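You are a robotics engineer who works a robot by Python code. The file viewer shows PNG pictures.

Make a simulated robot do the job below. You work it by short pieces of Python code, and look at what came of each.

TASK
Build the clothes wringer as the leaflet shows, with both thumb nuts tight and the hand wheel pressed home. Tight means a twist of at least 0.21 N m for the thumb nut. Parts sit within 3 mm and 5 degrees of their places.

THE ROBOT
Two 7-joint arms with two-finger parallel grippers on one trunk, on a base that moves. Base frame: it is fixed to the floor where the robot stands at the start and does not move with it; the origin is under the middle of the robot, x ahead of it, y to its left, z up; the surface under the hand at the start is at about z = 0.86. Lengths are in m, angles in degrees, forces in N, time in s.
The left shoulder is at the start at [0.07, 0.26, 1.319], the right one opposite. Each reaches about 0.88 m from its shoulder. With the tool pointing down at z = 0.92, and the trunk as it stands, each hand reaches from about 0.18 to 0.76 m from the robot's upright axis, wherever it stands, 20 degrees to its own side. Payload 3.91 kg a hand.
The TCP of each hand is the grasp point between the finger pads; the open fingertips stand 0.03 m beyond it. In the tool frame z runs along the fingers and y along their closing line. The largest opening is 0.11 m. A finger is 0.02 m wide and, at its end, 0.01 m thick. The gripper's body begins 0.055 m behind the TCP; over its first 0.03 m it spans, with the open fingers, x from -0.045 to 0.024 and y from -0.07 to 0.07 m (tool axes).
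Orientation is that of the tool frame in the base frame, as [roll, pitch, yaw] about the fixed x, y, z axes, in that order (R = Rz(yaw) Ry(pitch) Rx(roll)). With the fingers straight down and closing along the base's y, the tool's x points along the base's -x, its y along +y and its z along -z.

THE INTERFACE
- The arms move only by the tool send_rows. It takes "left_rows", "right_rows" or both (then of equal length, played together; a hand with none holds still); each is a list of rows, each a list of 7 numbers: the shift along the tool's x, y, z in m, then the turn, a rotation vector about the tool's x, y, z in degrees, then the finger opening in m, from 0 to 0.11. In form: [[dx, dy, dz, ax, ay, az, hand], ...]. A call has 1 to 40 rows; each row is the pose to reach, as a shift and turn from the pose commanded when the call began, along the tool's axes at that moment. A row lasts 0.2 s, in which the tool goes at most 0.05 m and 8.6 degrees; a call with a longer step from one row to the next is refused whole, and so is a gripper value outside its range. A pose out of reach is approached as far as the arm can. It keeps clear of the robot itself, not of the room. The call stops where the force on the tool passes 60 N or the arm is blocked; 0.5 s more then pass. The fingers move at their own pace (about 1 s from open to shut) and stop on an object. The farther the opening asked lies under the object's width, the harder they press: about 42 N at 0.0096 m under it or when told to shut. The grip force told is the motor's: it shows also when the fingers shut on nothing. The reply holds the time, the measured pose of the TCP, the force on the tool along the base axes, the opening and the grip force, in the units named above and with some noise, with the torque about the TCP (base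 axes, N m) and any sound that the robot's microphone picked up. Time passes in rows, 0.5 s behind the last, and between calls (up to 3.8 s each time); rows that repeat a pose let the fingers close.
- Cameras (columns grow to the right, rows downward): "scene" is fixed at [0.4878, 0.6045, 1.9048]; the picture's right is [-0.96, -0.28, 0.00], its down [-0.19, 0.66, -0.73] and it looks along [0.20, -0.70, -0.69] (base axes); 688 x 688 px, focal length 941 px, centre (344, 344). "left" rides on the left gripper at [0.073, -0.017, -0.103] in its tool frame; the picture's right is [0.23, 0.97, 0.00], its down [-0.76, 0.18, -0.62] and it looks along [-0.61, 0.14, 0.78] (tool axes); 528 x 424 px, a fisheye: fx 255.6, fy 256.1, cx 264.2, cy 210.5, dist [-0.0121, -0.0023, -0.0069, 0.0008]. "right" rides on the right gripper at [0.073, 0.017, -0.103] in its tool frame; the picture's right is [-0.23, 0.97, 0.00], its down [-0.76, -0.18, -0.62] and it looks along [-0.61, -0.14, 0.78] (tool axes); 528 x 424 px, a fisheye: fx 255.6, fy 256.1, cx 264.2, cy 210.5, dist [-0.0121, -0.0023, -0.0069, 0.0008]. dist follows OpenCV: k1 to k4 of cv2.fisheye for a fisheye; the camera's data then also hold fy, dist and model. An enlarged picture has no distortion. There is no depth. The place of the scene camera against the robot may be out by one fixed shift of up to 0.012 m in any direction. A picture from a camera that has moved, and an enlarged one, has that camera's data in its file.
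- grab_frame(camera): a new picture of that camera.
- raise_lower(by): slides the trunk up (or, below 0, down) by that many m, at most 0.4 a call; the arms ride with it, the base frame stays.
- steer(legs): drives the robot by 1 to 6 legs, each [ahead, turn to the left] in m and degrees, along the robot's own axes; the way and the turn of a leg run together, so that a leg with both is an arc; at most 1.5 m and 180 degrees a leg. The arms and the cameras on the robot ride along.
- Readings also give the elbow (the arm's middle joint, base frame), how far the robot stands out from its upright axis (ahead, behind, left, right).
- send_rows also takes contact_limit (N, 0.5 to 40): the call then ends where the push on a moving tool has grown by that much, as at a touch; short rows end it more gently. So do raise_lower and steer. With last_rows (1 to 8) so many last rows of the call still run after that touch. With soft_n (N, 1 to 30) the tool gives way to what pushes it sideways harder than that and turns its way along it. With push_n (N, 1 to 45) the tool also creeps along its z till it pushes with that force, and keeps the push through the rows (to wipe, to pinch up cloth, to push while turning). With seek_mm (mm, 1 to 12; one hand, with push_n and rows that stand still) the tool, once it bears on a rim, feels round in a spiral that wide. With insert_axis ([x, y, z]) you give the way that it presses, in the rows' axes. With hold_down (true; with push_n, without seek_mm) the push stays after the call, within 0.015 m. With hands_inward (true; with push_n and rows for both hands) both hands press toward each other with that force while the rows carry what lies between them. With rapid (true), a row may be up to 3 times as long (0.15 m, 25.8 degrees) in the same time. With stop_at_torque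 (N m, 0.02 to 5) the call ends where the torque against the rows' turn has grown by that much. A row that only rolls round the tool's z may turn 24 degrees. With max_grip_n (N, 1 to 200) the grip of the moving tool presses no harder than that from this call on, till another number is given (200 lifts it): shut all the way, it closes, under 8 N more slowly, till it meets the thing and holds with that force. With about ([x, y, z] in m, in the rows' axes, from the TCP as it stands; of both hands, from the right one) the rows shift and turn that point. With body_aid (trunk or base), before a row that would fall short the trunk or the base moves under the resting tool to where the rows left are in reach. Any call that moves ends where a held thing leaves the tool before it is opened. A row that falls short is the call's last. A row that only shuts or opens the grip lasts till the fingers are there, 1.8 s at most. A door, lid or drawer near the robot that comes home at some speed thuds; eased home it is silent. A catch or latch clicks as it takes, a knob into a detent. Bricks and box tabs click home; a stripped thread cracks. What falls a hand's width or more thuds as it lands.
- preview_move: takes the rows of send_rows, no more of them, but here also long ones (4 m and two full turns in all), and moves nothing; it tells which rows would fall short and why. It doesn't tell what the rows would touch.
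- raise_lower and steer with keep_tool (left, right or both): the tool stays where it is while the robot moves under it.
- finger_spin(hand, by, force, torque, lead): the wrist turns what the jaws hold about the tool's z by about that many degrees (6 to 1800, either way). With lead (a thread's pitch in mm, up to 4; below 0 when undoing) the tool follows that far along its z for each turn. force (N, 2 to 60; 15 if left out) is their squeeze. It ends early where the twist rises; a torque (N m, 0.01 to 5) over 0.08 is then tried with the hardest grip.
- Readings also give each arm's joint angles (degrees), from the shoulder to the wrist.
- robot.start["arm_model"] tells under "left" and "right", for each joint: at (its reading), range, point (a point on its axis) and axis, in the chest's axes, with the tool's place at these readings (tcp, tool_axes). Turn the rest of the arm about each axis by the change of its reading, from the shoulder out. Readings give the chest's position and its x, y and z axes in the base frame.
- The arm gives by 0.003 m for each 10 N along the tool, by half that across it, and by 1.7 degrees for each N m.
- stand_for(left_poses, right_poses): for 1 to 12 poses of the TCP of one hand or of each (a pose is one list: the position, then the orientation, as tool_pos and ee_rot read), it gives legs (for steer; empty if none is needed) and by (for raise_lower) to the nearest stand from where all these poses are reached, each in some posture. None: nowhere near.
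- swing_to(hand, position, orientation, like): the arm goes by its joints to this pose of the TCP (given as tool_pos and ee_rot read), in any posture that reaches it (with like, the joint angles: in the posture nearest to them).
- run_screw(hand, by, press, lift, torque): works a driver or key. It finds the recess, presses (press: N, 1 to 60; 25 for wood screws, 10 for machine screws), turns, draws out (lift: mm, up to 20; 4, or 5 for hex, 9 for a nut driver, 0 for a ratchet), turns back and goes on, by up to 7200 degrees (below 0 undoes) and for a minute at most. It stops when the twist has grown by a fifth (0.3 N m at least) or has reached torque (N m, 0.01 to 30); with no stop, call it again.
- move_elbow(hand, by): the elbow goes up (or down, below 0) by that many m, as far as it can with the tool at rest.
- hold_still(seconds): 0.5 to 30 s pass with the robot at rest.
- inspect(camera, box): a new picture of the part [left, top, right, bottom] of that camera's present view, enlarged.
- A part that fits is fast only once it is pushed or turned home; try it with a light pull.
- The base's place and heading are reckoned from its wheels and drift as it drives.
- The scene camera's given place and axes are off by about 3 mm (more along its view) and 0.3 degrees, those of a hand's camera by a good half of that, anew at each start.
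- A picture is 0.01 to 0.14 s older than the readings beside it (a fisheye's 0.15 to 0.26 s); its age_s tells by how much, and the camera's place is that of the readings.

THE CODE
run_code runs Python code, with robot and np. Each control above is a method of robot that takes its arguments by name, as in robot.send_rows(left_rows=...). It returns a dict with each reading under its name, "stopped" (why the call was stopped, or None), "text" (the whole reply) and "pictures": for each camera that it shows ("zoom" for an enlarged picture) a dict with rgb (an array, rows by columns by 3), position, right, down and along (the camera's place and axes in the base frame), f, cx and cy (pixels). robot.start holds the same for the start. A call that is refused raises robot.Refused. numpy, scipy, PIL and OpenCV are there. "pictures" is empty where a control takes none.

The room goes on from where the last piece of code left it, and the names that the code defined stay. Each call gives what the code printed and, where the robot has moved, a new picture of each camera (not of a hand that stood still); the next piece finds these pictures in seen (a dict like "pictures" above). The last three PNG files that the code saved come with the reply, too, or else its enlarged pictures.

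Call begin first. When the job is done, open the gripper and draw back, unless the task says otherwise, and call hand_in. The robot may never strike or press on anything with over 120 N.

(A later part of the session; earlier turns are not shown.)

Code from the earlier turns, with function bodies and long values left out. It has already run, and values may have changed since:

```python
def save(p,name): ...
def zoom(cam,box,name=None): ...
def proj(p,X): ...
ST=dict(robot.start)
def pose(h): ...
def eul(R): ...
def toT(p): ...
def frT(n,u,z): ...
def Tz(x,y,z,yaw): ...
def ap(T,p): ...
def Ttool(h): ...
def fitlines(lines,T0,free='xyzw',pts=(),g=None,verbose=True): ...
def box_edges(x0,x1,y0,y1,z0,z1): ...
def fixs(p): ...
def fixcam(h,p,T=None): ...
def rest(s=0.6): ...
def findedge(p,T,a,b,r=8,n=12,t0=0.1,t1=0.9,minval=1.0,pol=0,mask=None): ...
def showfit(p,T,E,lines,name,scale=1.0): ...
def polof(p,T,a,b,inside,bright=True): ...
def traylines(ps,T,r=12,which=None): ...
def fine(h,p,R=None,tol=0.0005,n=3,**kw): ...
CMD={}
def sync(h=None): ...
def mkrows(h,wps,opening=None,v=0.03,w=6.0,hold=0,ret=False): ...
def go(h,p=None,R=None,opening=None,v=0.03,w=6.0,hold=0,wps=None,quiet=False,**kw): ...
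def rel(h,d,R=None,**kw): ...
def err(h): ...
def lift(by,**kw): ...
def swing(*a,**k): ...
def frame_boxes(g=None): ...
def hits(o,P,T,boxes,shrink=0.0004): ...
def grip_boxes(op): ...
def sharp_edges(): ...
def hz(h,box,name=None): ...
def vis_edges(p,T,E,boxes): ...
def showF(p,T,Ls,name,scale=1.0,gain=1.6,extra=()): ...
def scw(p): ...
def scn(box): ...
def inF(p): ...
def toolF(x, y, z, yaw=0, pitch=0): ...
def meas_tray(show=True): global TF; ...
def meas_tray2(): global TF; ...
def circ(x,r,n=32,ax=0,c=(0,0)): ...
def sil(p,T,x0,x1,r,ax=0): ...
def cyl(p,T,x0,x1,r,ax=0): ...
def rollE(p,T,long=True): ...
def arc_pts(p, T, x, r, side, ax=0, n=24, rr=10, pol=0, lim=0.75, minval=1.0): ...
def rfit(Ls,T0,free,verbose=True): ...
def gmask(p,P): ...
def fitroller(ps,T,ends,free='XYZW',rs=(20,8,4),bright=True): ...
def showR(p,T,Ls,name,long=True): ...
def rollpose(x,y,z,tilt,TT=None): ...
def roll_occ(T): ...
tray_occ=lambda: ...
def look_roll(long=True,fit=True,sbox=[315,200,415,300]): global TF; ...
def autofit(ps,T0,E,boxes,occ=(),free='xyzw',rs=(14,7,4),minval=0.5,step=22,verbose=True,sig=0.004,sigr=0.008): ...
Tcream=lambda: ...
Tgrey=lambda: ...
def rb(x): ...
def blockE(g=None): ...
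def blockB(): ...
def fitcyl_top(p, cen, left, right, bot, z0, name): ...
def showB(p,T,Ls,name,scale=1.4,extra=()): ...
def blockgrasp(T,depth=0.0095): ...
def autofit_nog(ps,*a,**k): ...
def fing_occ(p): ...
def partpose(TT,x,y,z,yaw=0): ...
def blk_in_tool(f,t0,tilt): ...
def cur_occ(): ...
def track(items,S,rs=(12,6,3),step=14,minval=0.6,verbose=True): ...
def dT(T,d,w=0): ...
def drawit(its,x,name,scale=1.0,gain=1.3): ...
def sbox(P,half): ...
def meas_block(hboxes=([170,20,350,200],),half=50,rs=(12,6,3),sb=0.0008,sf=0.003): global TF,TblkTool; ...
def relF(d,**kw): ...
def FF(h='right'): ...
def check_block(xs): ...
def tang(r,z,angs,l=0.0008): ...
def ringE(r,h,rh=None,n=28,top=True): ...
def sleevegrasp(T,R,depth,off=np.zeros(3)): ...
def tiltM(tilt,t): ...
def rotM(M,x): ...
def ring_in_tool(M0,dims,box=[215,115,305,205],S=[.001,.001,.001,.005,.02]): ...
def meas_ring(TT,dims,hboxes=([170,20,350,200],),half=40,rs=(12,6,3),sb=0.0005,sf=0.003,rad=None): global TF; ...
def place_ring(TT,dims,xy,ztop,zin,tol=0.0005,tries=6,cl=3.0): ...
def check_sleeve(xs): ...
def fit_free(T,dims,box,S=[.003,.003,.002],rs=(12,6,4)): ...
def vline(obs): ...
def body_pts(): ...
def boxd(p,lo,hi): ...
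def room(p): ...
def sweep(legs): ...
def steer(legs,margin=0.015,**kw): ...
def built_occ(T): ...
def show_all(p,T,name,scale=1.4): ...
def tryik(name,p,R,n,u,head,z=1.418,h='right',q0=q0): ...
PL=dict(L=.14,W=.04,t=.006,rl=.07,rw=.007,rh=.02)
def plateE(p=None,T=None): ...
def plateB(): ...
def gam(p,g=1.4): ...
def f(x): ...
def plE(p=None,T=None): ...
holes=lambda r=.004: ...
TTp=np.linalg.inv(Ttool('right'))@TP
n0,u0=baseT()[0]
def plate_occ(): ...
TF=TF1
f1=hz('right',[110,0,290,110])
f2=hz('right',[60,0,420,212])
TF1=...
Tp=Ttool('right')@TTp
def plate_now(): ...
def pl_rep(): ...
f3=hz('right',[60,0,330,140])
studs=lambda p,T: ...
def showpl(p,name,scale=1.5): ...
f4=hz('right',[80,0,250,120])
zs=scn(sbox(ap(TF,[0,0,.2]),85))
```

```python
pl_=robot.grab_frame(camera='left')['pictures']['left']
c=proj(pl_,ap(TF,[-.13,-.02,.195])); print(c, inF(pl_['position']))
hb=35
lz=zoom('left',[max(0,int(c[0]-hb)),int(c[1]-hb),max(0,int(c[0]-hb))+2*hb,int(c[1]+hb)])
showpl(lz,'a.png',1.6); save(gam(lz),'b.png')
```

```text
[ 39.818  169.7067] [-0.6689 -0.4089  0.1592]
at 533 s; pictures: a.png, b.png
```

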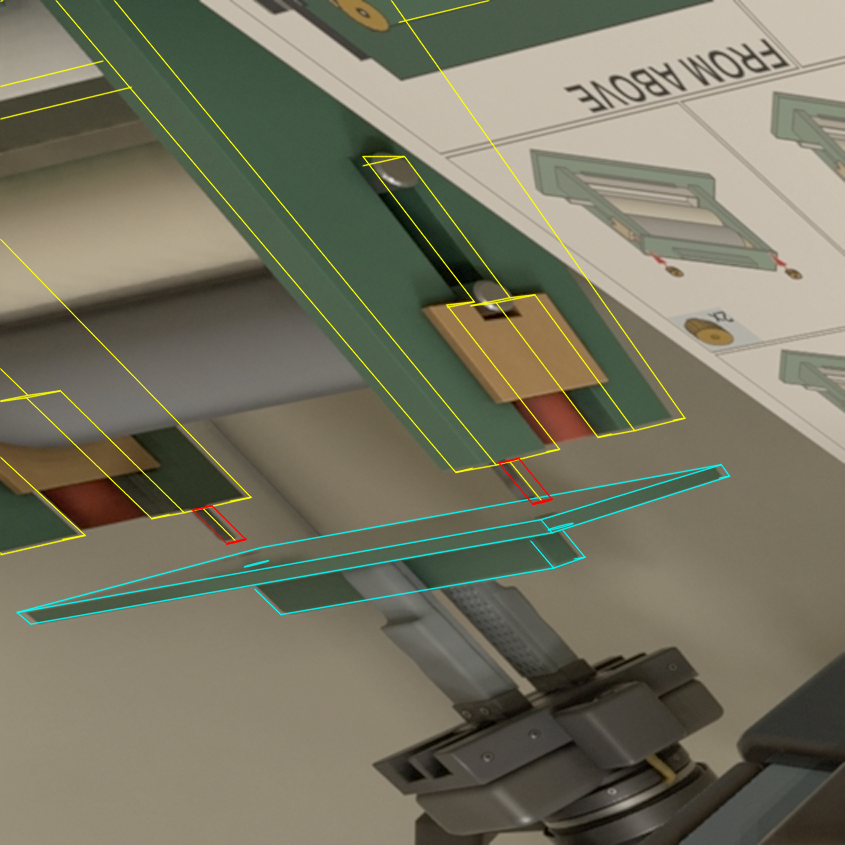

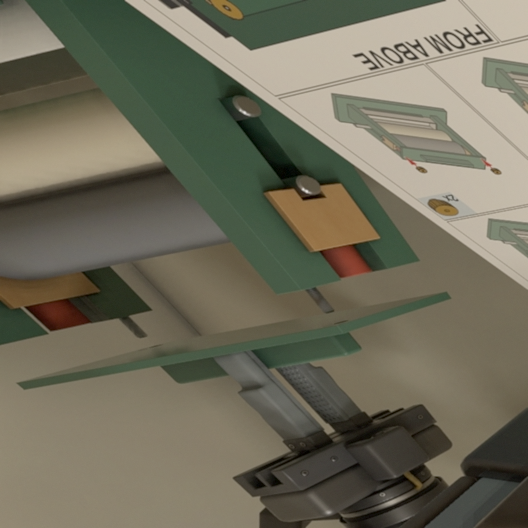

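```python
PL.update(L=.1425,W=.0408,rl=.0805)
def plateE2(p=None,T=None):
    return vis_edges(p,T,box_edges(-PL['L'],PL['L'],-PL['W'],PL['W'],-PL['t'],0),plateB())
def meas_plate(lz,zs,name=True):
    Tp0=Ttool('right')@TTp; RF=TF[:3,:3]
    # x: plate dx,dy,dz,w rel. frame ; left cam shift 3 ; scene shift 3
    P=lambda x,o: dT(Tp0,RF@x[:3]+x[o:o+3],x[3]); Fm=lambda x,o: dT(TF,x[o:o+3])
    its=[]
    for p,o in((lz,4),(zs,7)):
        its.append(dict(p=p,T=lambda x,o=o:P(x,o),E=plateE2,B=plateB(),occ=lambda x:[fing_occ(dict(op=.014,T=Ttool('right')))]))
        its.append(dict(p=p,T=lambda x,o=o:Fm(x,o),E=sharp_edges(),B=frame_boxes(),occ=lambda x,o=o:[(P(x,o),plateB())]+built_occ(Fm(x,o))))
    x=track(its,[.003,.003,.003,.006]+[.004]*3+[.0007]*3,rs=(10,5,3),step=10)
    M=np.linalg.inv(TF)@dT(Tp0,RF@x[:3],x[3]); print('plate in frame',(M[:3,3]*1000).round(1),np.round(eul(M[:3,:3]),2),'holeL',(ap(M,[-.13,-.028,0])*1000).round(1),'holeR',(ap(M,[.13,.028,0])*1000).round(1))
    if name: drawit(its[:2],x,'a.png',1.6); drawit(its[2:],x,'b.png',1.3)
    return x,M
x,M=meas_plate(lz,zs)
```

```text
x [ 0.   0.   0.   0.  -2.2 -8.2 -1.1 -0.1  0.1  0.1] sd [3.  3.  3.  6.  0.3 2.1 0.3 0.1 0.4 0.3] [(149, 149), (172, 169)]
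plate in frame [  1.    0.1 215.5] [-0.1  -0.2  -0.03] holeL [-129.   -27.9  215.1] holeR [131.1  28.  215.9]
at 533 s; pictures: a.png, b.png
```

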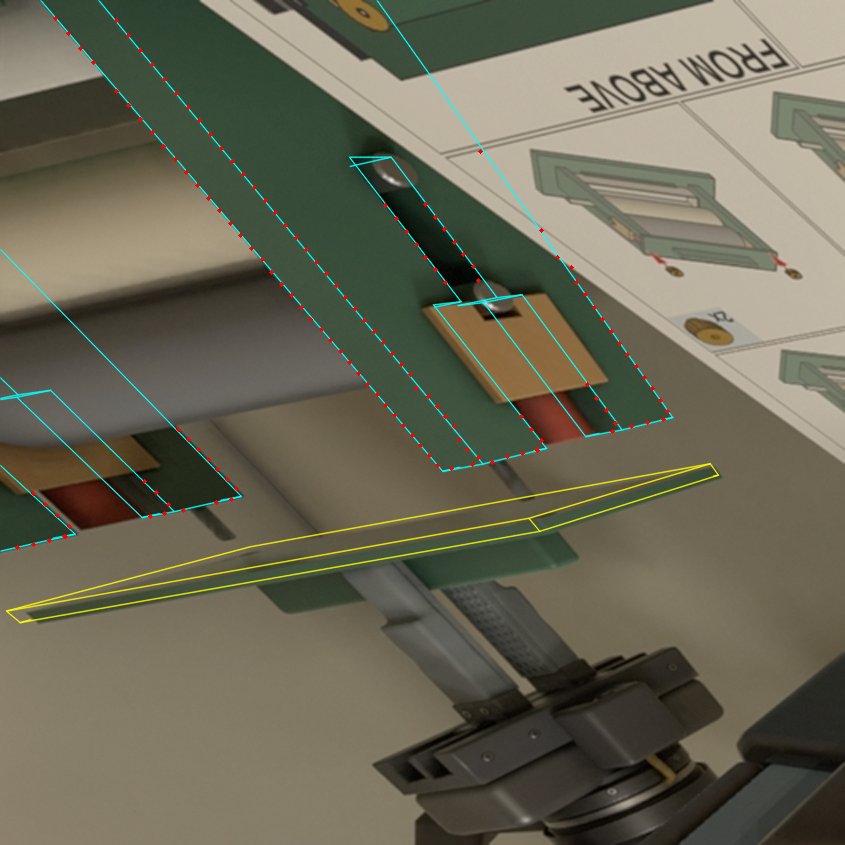

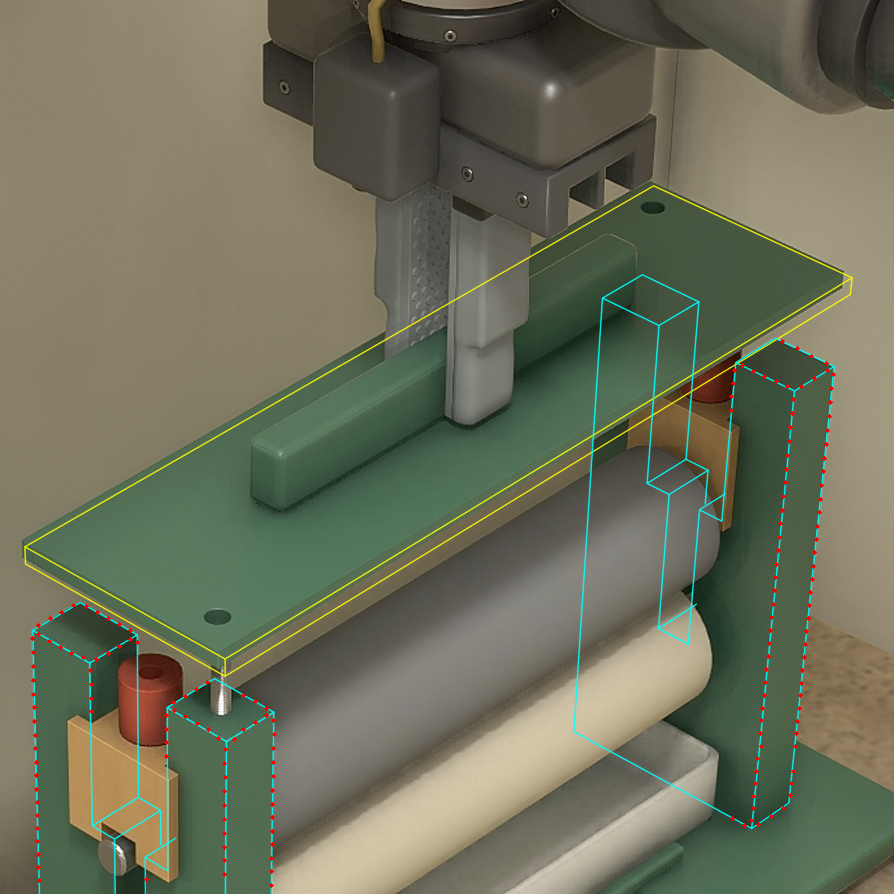

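```python
def plateE2(p=None,T=None): return box_edges(-PL['L'],PL['L'],-PL['W'],PL['W'],-PL['t'],0)
x,M=meas_plate(lz,zs)
```

```text
x [-0.2  2.4  1.6  2.5 -2.3 -7.2 -0.8 -0.  -0.3 -0.2] sd [0.3 0.3 0.3 0.7 0.3 2.1 0.3 0.1 0.4 0.3] [(118, 118), (147, 147), (183, 183), (177, 174)]
plate in frame [  0.8   2.5 217. ] [-0.1  -0.2   0.11] holeL [-129.1  -25.8  216.6] holeR [130.8  30.8 217.5]
at 533 s; pictures: a.png, b.png
```

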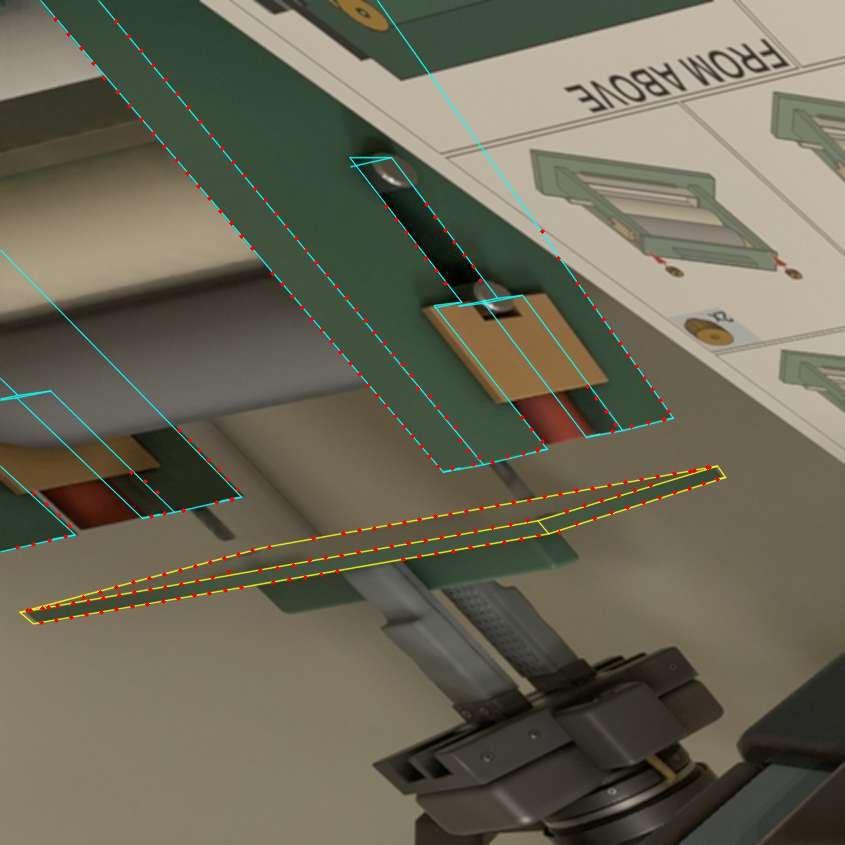

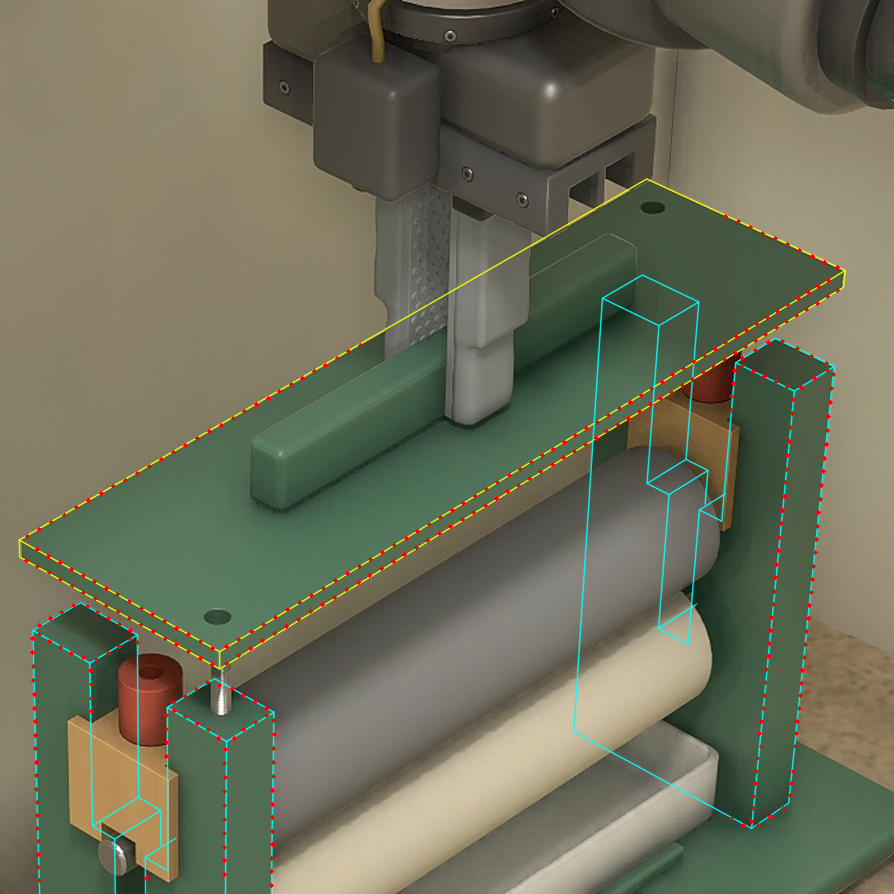

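```python
def lzoom(P,hb=35):
    p=robot.grab_frame(camera='left')['pictures']['left']; c=proj(p,P); x0=min(max(0,int(c[0]-hb)),528-2*hb); y0=min(max(0,int(c[1]-hb)),424-2*hb)
    return zoom('left',[x0,y0,x0+2*hb,y0+2*hb])
relF([-.0005,-.002,-.0055],v=0.003,quiet=True); rest(0.7); pl_rep(); FF()
lz=lzoom(ap(TF,[-.13,-.02,.195])); zs=scn(sbox(ap(TF,[0,0,.2]),85))
x,M=meas_plate(lz,zs)
f4=hz('right',[100,0,230,100]); save(gam(f4,1.8),'c.png')
```

```text
plate in frame [ -0.2  -0.3 209.9] [-0.1  -0.2  -0.03] holeL [-130.3  -28.2  209.5] holeR [129.8  27.6 210.3]
   F frame [-0.2 -0.7 -4.7] T frame [ 0.01 -0.03 -0.01]
x [ -0.   -1.8   0.8 -19.4  -2.1  -8.   -1.   -0.1  -0.    0.1] sd [0.3 0.3 0.3 1.1 0.3 2.  0.3 0.1 0.4 0.3] [(121, 121), (149, 149), (121, 97), (157, 156)]
plate in frame [ -0.3  -2.2 210.7] [-0.1  -0.2  -1.14] holeL [-130.8  -27.6  210.3] holeR [130.3  23.2 211.1]
at 534 s; pictures: scene, right, a.png, b.png, c.png
```

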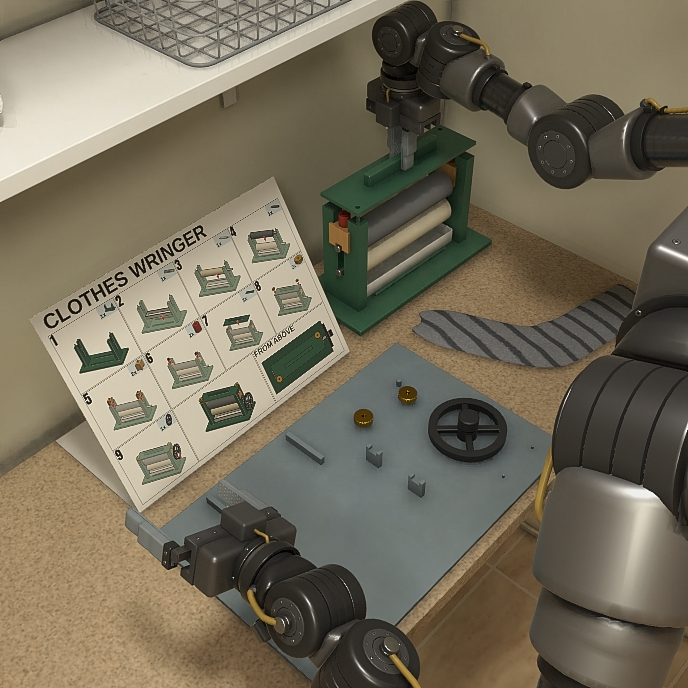

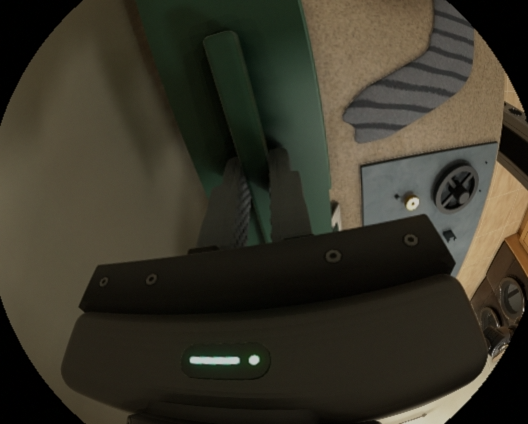

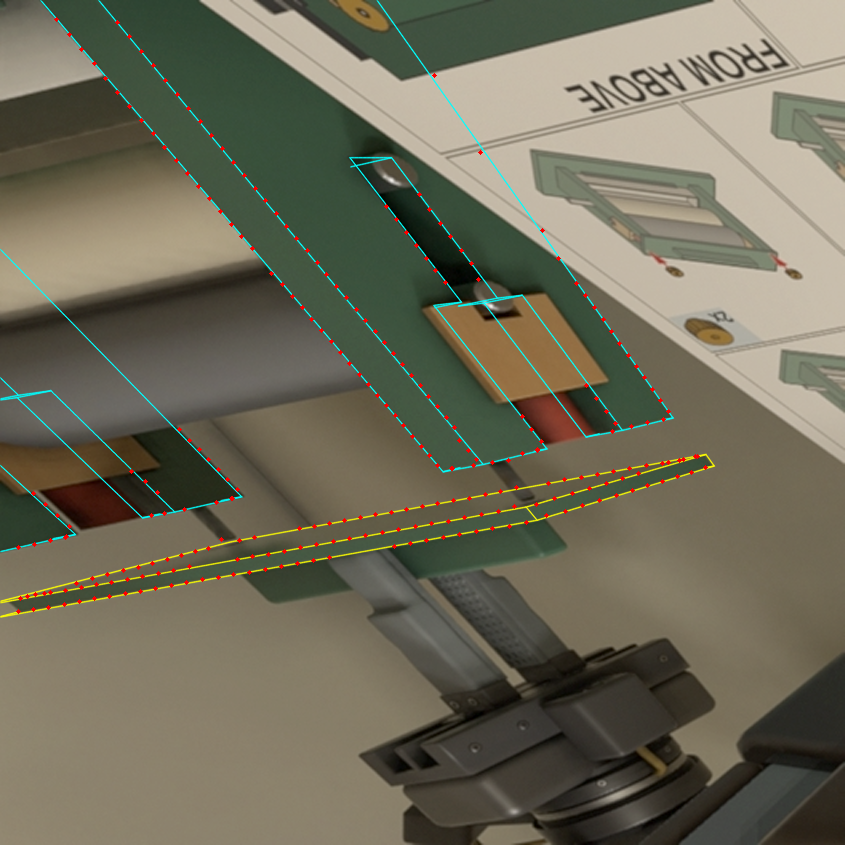

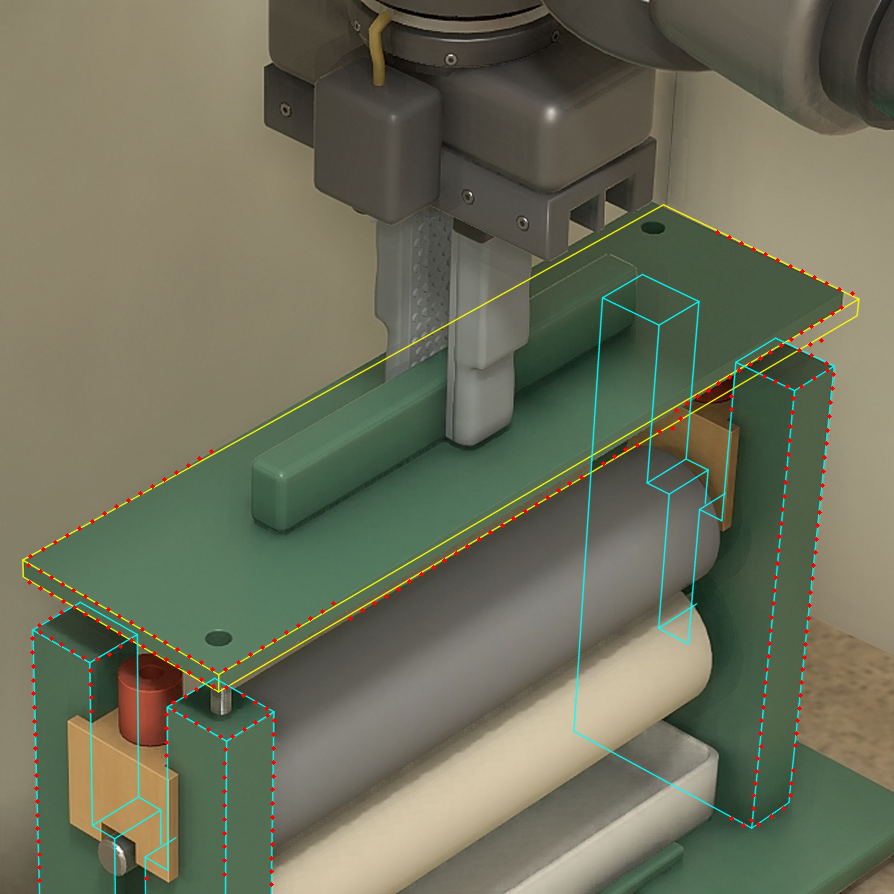

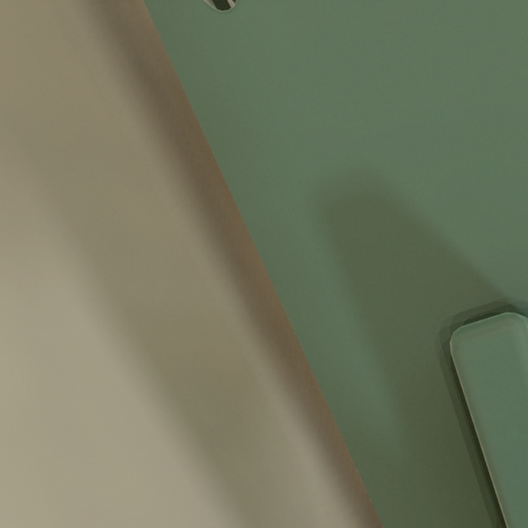

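```python
TF=TF@Tz(.0005,-.002,-.001,0)
def servo(TT,tgt,tol=0.0005,n=4,axes=(0,1),h='right'):
    for i in range(n):
        e=np.array(tgt)-(np.linalg.inv(TF)@Ttool(h)@TT)[:3,3]; m=np.zeros(3); m[list(axes)]=1; e*=m
        if np.abs(e).max()<tol: break
        rel(h,TF[:3,:3]@e*0.8,quiet=True); rest(0.6)
    print('servo',i,((np.linalg.inv(TF)@Ttool(h)@TT)[:3,3]*1000).round(1))
servo(TTp,[0,0,.211]); pl_rep(); FF()
lz=lzoom(ap(TF,[-.13,-.02,.195])); zs=scn(sbox(ap(TF,[0,0,.2]),85))
x,M=meas_plate(lz,zs)
f4=hz('right',[80,0,250,120]); showpl(f4,'c.png')
```

```text
servo 3 [  0.8  -1.5 210.7]
plate in frame [  0.8  -1.5 210.7] [-0.1  -0.2  -0.03] holeL [-129.2  -29.4  210.3] holeR [130.8  26.5 211.1]
   F frame [-0.1  0.4 -5.4] T frame [-0.03  0.01  0.02]
x [-0.2 -0.7  0.2  2.3 -0.2 -8.   0.2 -0.  -0.3 -0.2] sd [0.3 0.3 0.3 0.7 0.3 2.1 0.3 0.1 0.4 0.3] [(123, 123), (148, 148), (181, 181), (158, 156)]
plate in frame [  0.5  -2.2 210.9] [-0.1 -0.2  0.1] holeL [-129.4  -30.4  210.5] holeR [130.5  26.  211.3]
at 539 s; pictures: scene, right, a.png, b.png, c.png
```

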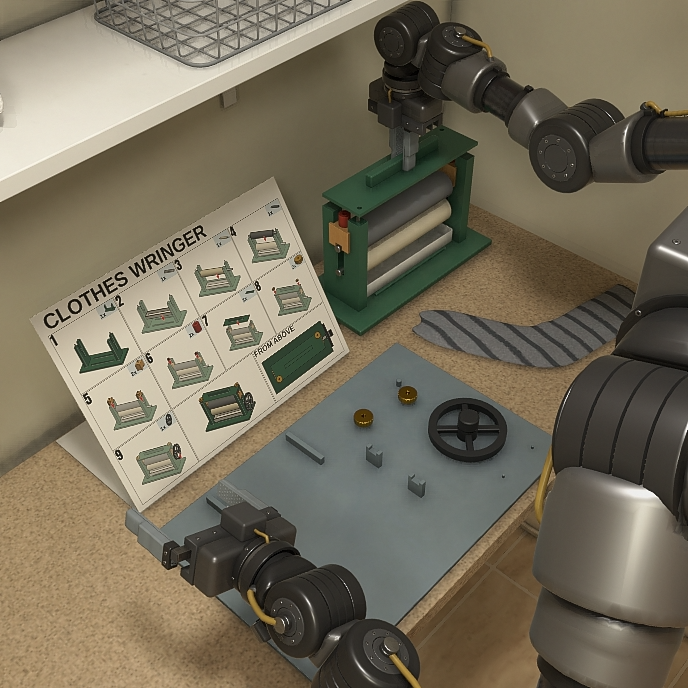

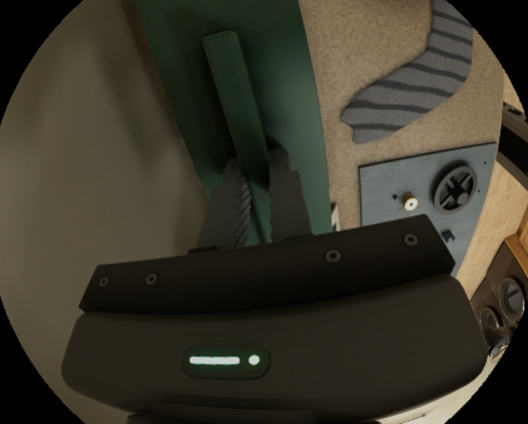

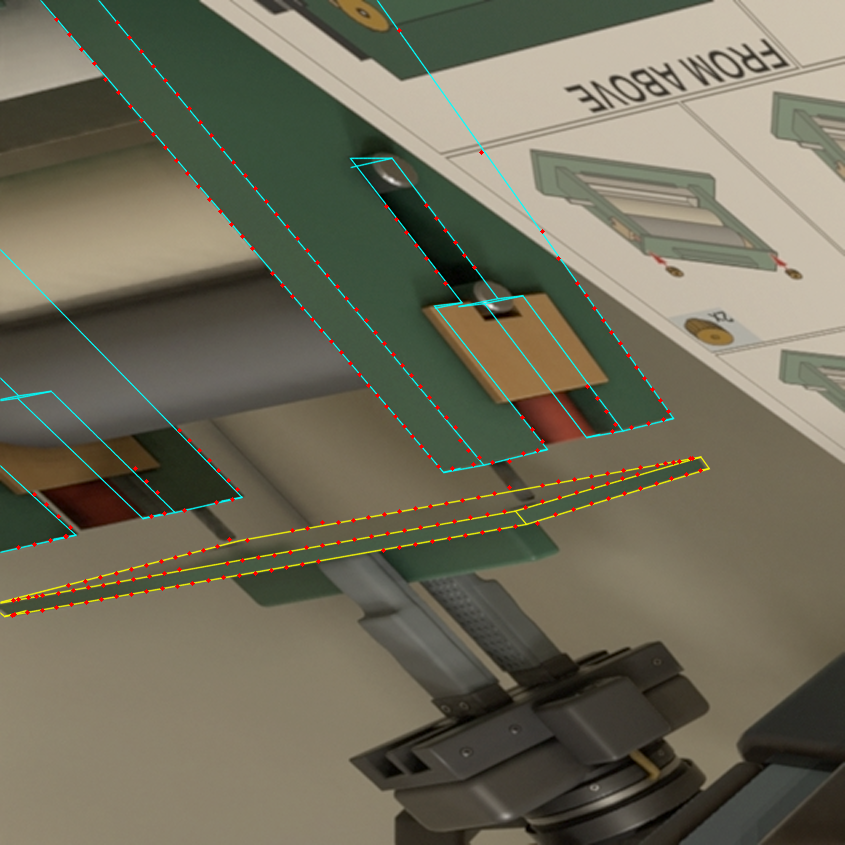

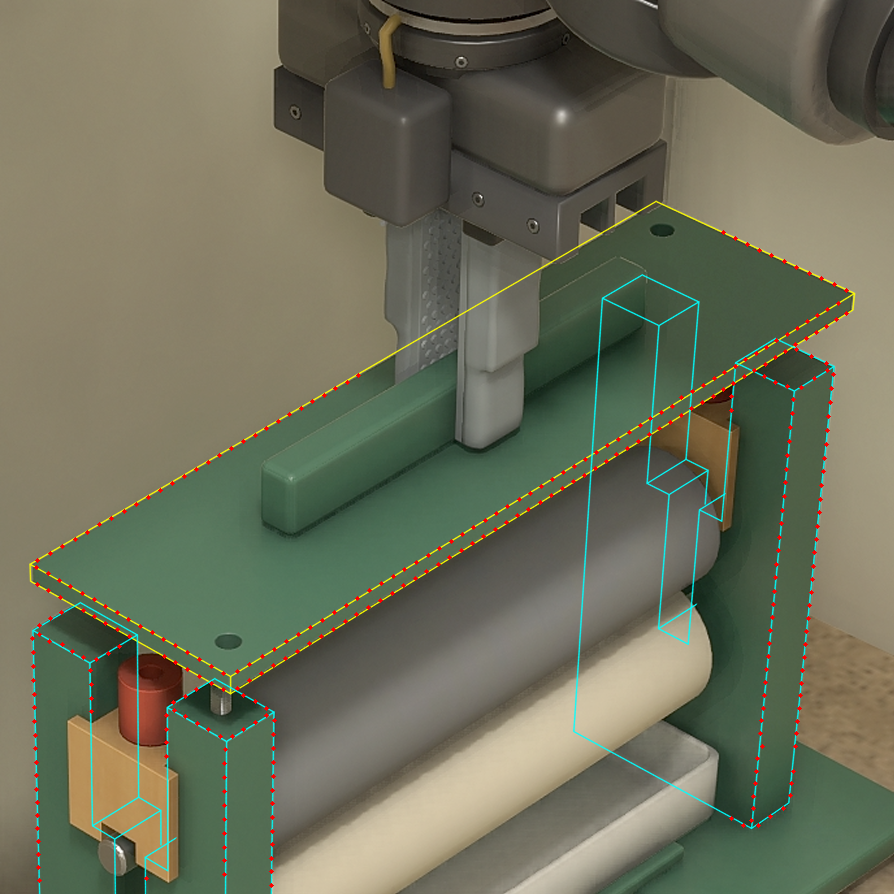

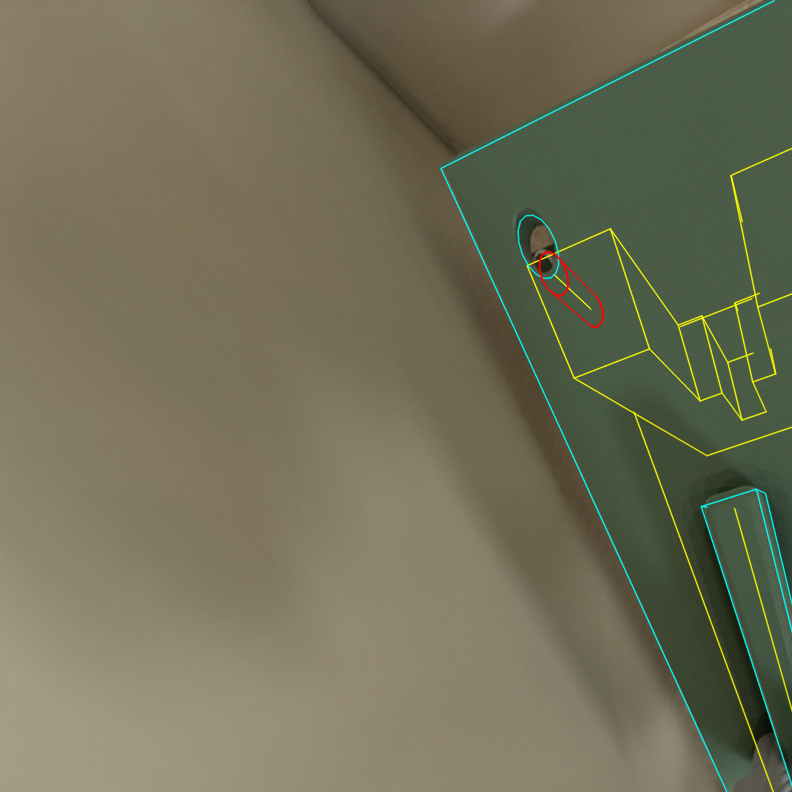

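```python
TF=TF@Tz(0,.0005,0,0)
for i in range(6):
    e=np.array([0,0,0])-plate_now()[:3,3]; e[2]=0
    print((e*1000).round(1), ((np.linalg.inv(TF)@np.r_[CMD['right'][0],1])[:3]*1000).round(1), ST['chest position'])
    if np.abs(e).max()<0.0005: break
    relF(e*0.5,quiet=True); rest(0.6)
pl_rep()
lz=lzoom(ap(TF,[-.13,-.02,.195])); zs=scn(sbox(ap(TF,[0,0,.2]),85))
x,M=meas_plate(lz,zs,False)
f4=hz('right',[80,0,250,120]); showpl(f4,'c.png')
```

```text
[-0.8  2.   0. ] [  1.2  -3.3 244.2] [0.238, -0.0552, 1.4182]
[0.2 1.2 0. ] [  0.8  -2.3 244.2] [0.2379, -0.0552, 1.4182]
[-0.   1.5  0. ] [  1.   -1.7 244.2] [0.2379, -0.0552, 1.4182]
[0.1 1.4 0. ] [  0.9  -1.  244.2] [0.2379, -0.0552, 1.4182]
[ 0.3 -0.3  0. ] [  1.   -0.3 244.2] [0.2379, -0.0552, 1.4182]
plate in frame [ -0.3   0.3 210.9] [-0.1  -0.2  -0.03] holeL [-130.4  -27.7  210.5] holeR [129.7  28.2 211.3]
x [ 1.3 -0.4  0.7  3.3 -0.7 -7.7  0.2 -0.  -0.3 -0.2] sd [0.3 0.3 0.3 0.7 0.3 2.1 0.3 0.1 0.4 0.3] [(117, 117), (149, 149), (164, 164), (162, 160)]
plate in frame [  1.   -0.1 211.6] [-0.1  -0.2   0.16] holeL [-128.9  -28.5  211.1] holeR [130.9  28.3 212. ]
at 543 s; pictures: scene, c.png
```

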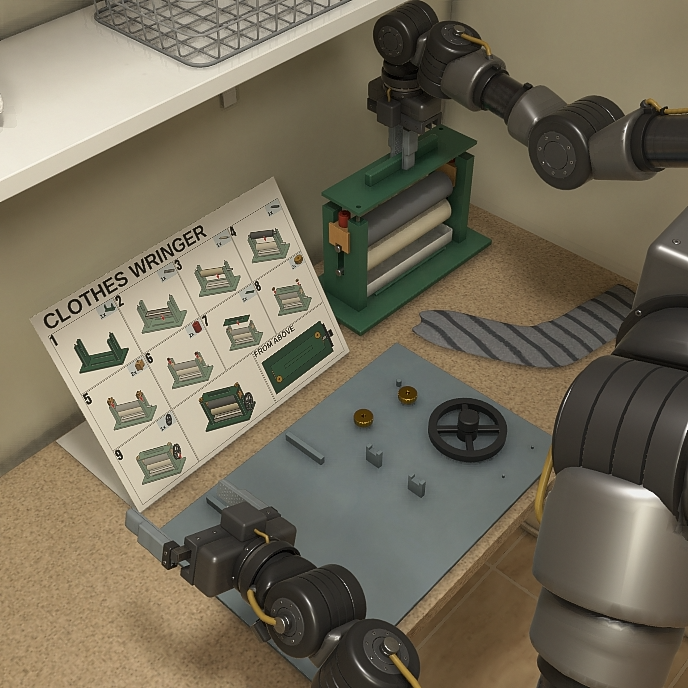

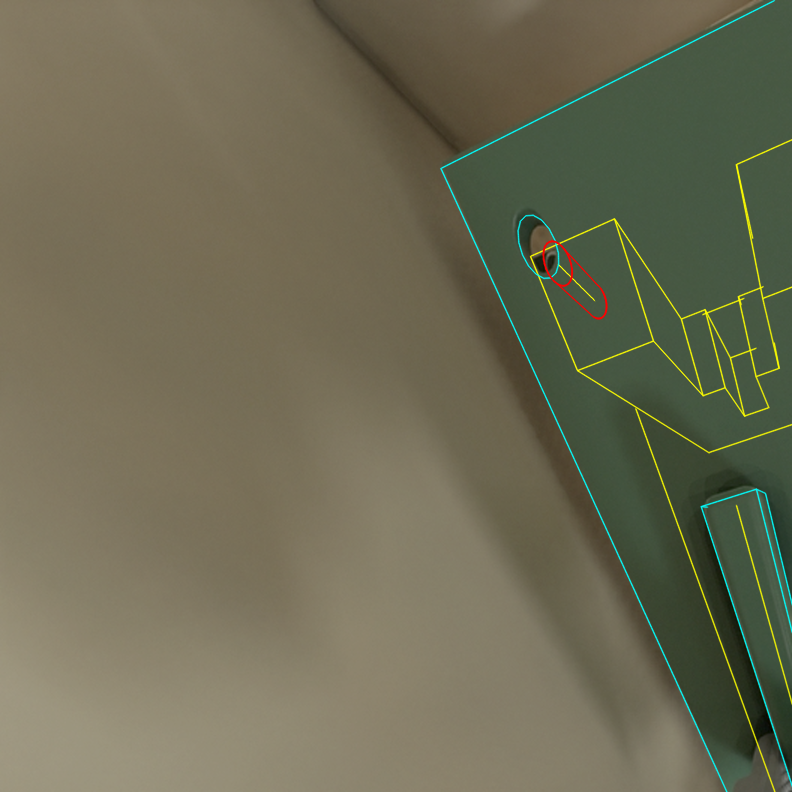

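```python
relF([-.0008,0,0],quiet=True); rest(0.4)
r=relF([0,0,-.008],v=0.001,contact_limit=3); rest(0.5); pl_rep(); FF()
lz=lzoom(ap(TF,[-.13,-.02,.195])); save(gam(lz),'a.png')
zs=scn(sbox(ap(TF,[0,0,.2]),85)); save(gam(zs,1.2),'b.png')
f4=hz('right',[80,0,250,120]); save(gam(f4,1.8),'c.png')
```

```text
Traceback (most recent call last):
  File "code139", line 1, in <module>
    relF([-.0008,0,0],quiet=True); rest(0.4)
                                   ~~~~^^^^^
  File "code44", line 3, in rest
    def rest(s=0.6): upd(robot.hold_still(seconds=s))
                         ~~~~~~~~~~~~~~~~^^^^^^^^^^^
Refused: 0.4 is not a number from 0.5 to 30
at 545 s; pictures: scene
```

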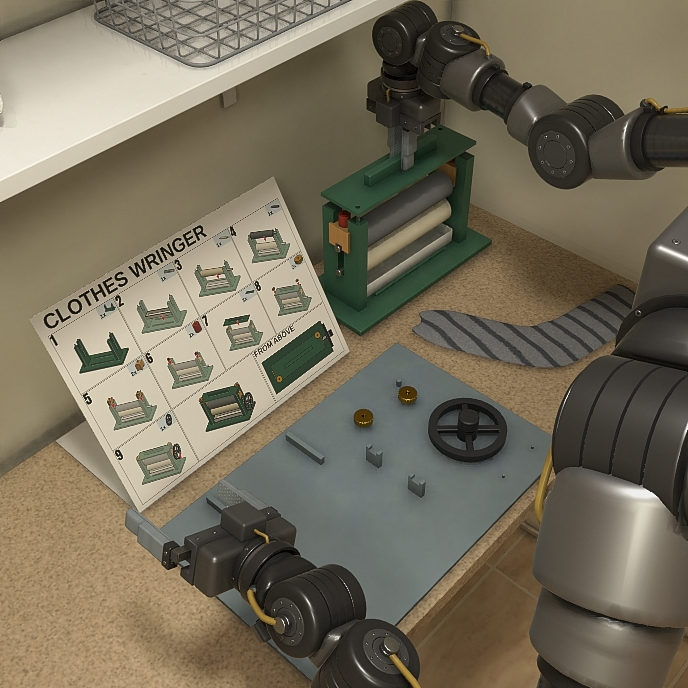

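```python
rest(0.5); pl_rep()
r=relF([0,0,-.008],v=0.001,contact_limit=3); rest(0.5); pl_rep(); FF()
lz=lzoom(ap(TF,[-.13,-.02,.195])); save(gam(lz),'a.png')
zs=scn(sbox(ap(TF,[0,0,.2]),85)); save(gam(zs,1.2),'b.png')
f4=hz('right',[80,0,250,120]); save(gam(f4,1.8),'c.png')
```

```text
plate in frame [ -0.9   0.5 211.3] [-0.2  -0.2  -0.03] holeL [-131.   -27.5  210.9] holeR [129.1  28.4 211.6]
right t 547.1 pos [0.7532, -0.6517, 1.0954] rot [179.8, -0.5, -118.8] F [0.2, -0.6, -4.9] T [0.04, 0.03, -0.01] op 0.0139 gf 25.3 stop None
   >> right joints allow a turn about the tool's z of: [70.0, -130.0] | stops so far: 1, the hardest at 63 N
plate in frame [ -0.9  -0.5 201. ] [-0.1  -0.2  -0.03] holeL [-131.   -28.4  200.6] holeR [129.1  27.4 201.4]
   F frame [-0.2  0.1 -5.7] T frame [-0.   -0.    0.02]
at 548 s; pictures: scene, right, a.png, b.png, c.png
```

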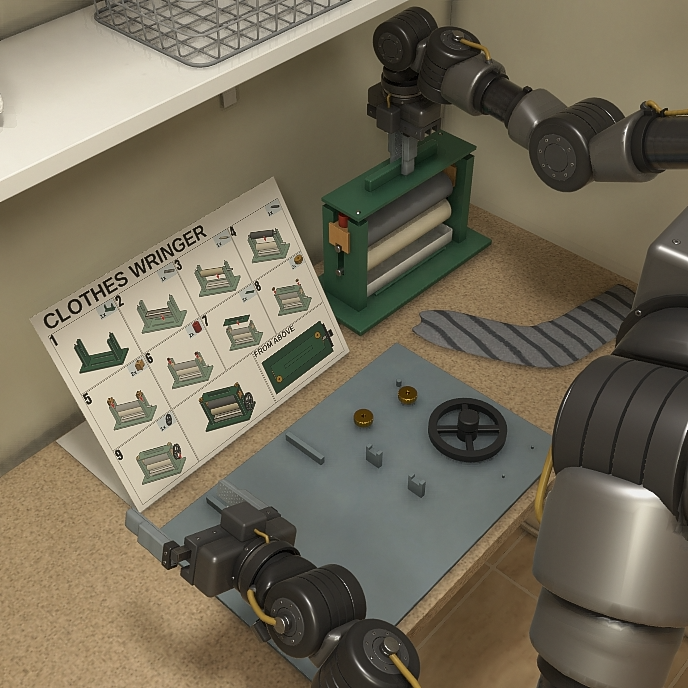

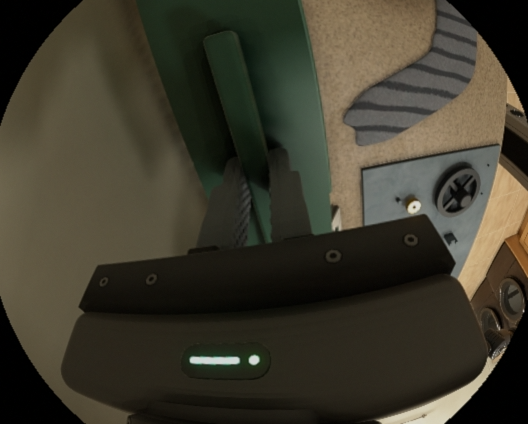

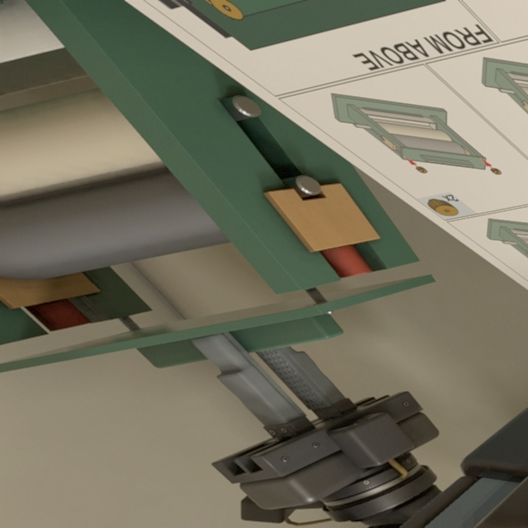

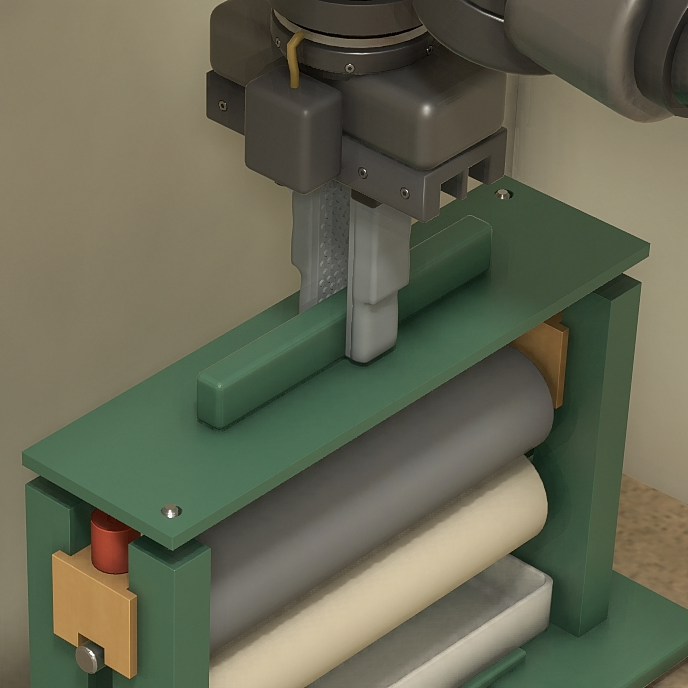

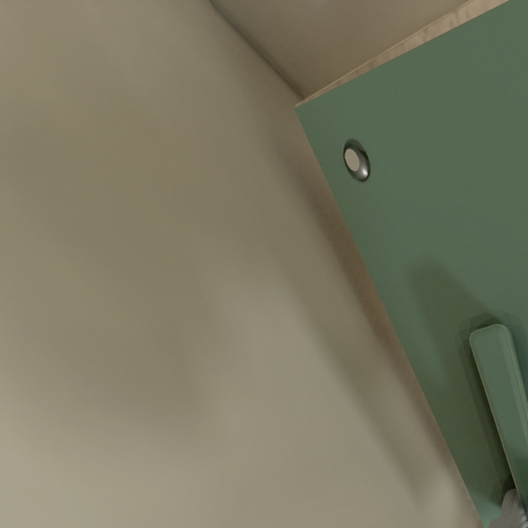

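```python
r=relF([0,0,-.015],v=0.0012,contact_limit=7); rest(0.5); pl_rep(); FF()
lz=lzoom(ap(TF,[-.13,-.02,.195])); save(gam(lz),'a.png')
```

```text
right t 550.4 pos [0.7536, -0.6527, 1.0844] rot [180.0, -0.2, -118.8] F [2.7, -2.2, 1.0] T [0.02, 0.01, -0.01] op 0.0139 gf 25.9 stop None
   >> right joints allow a turn about the tool's z of: [310.0, -130.0] | stops so far: 1, the hardest at 63 N
plate in frame [ -0.4   0.4 190. ] [ 0.1   0.1  -0.03] holeL [-130.5  -27.5  190.2] holeR [129.6  28.4 189.8]
   F frame [0.4 3.  1. ] T frame [0.03 0.28 0.05]
at 551 s; pictures: scene, right, a.png
```

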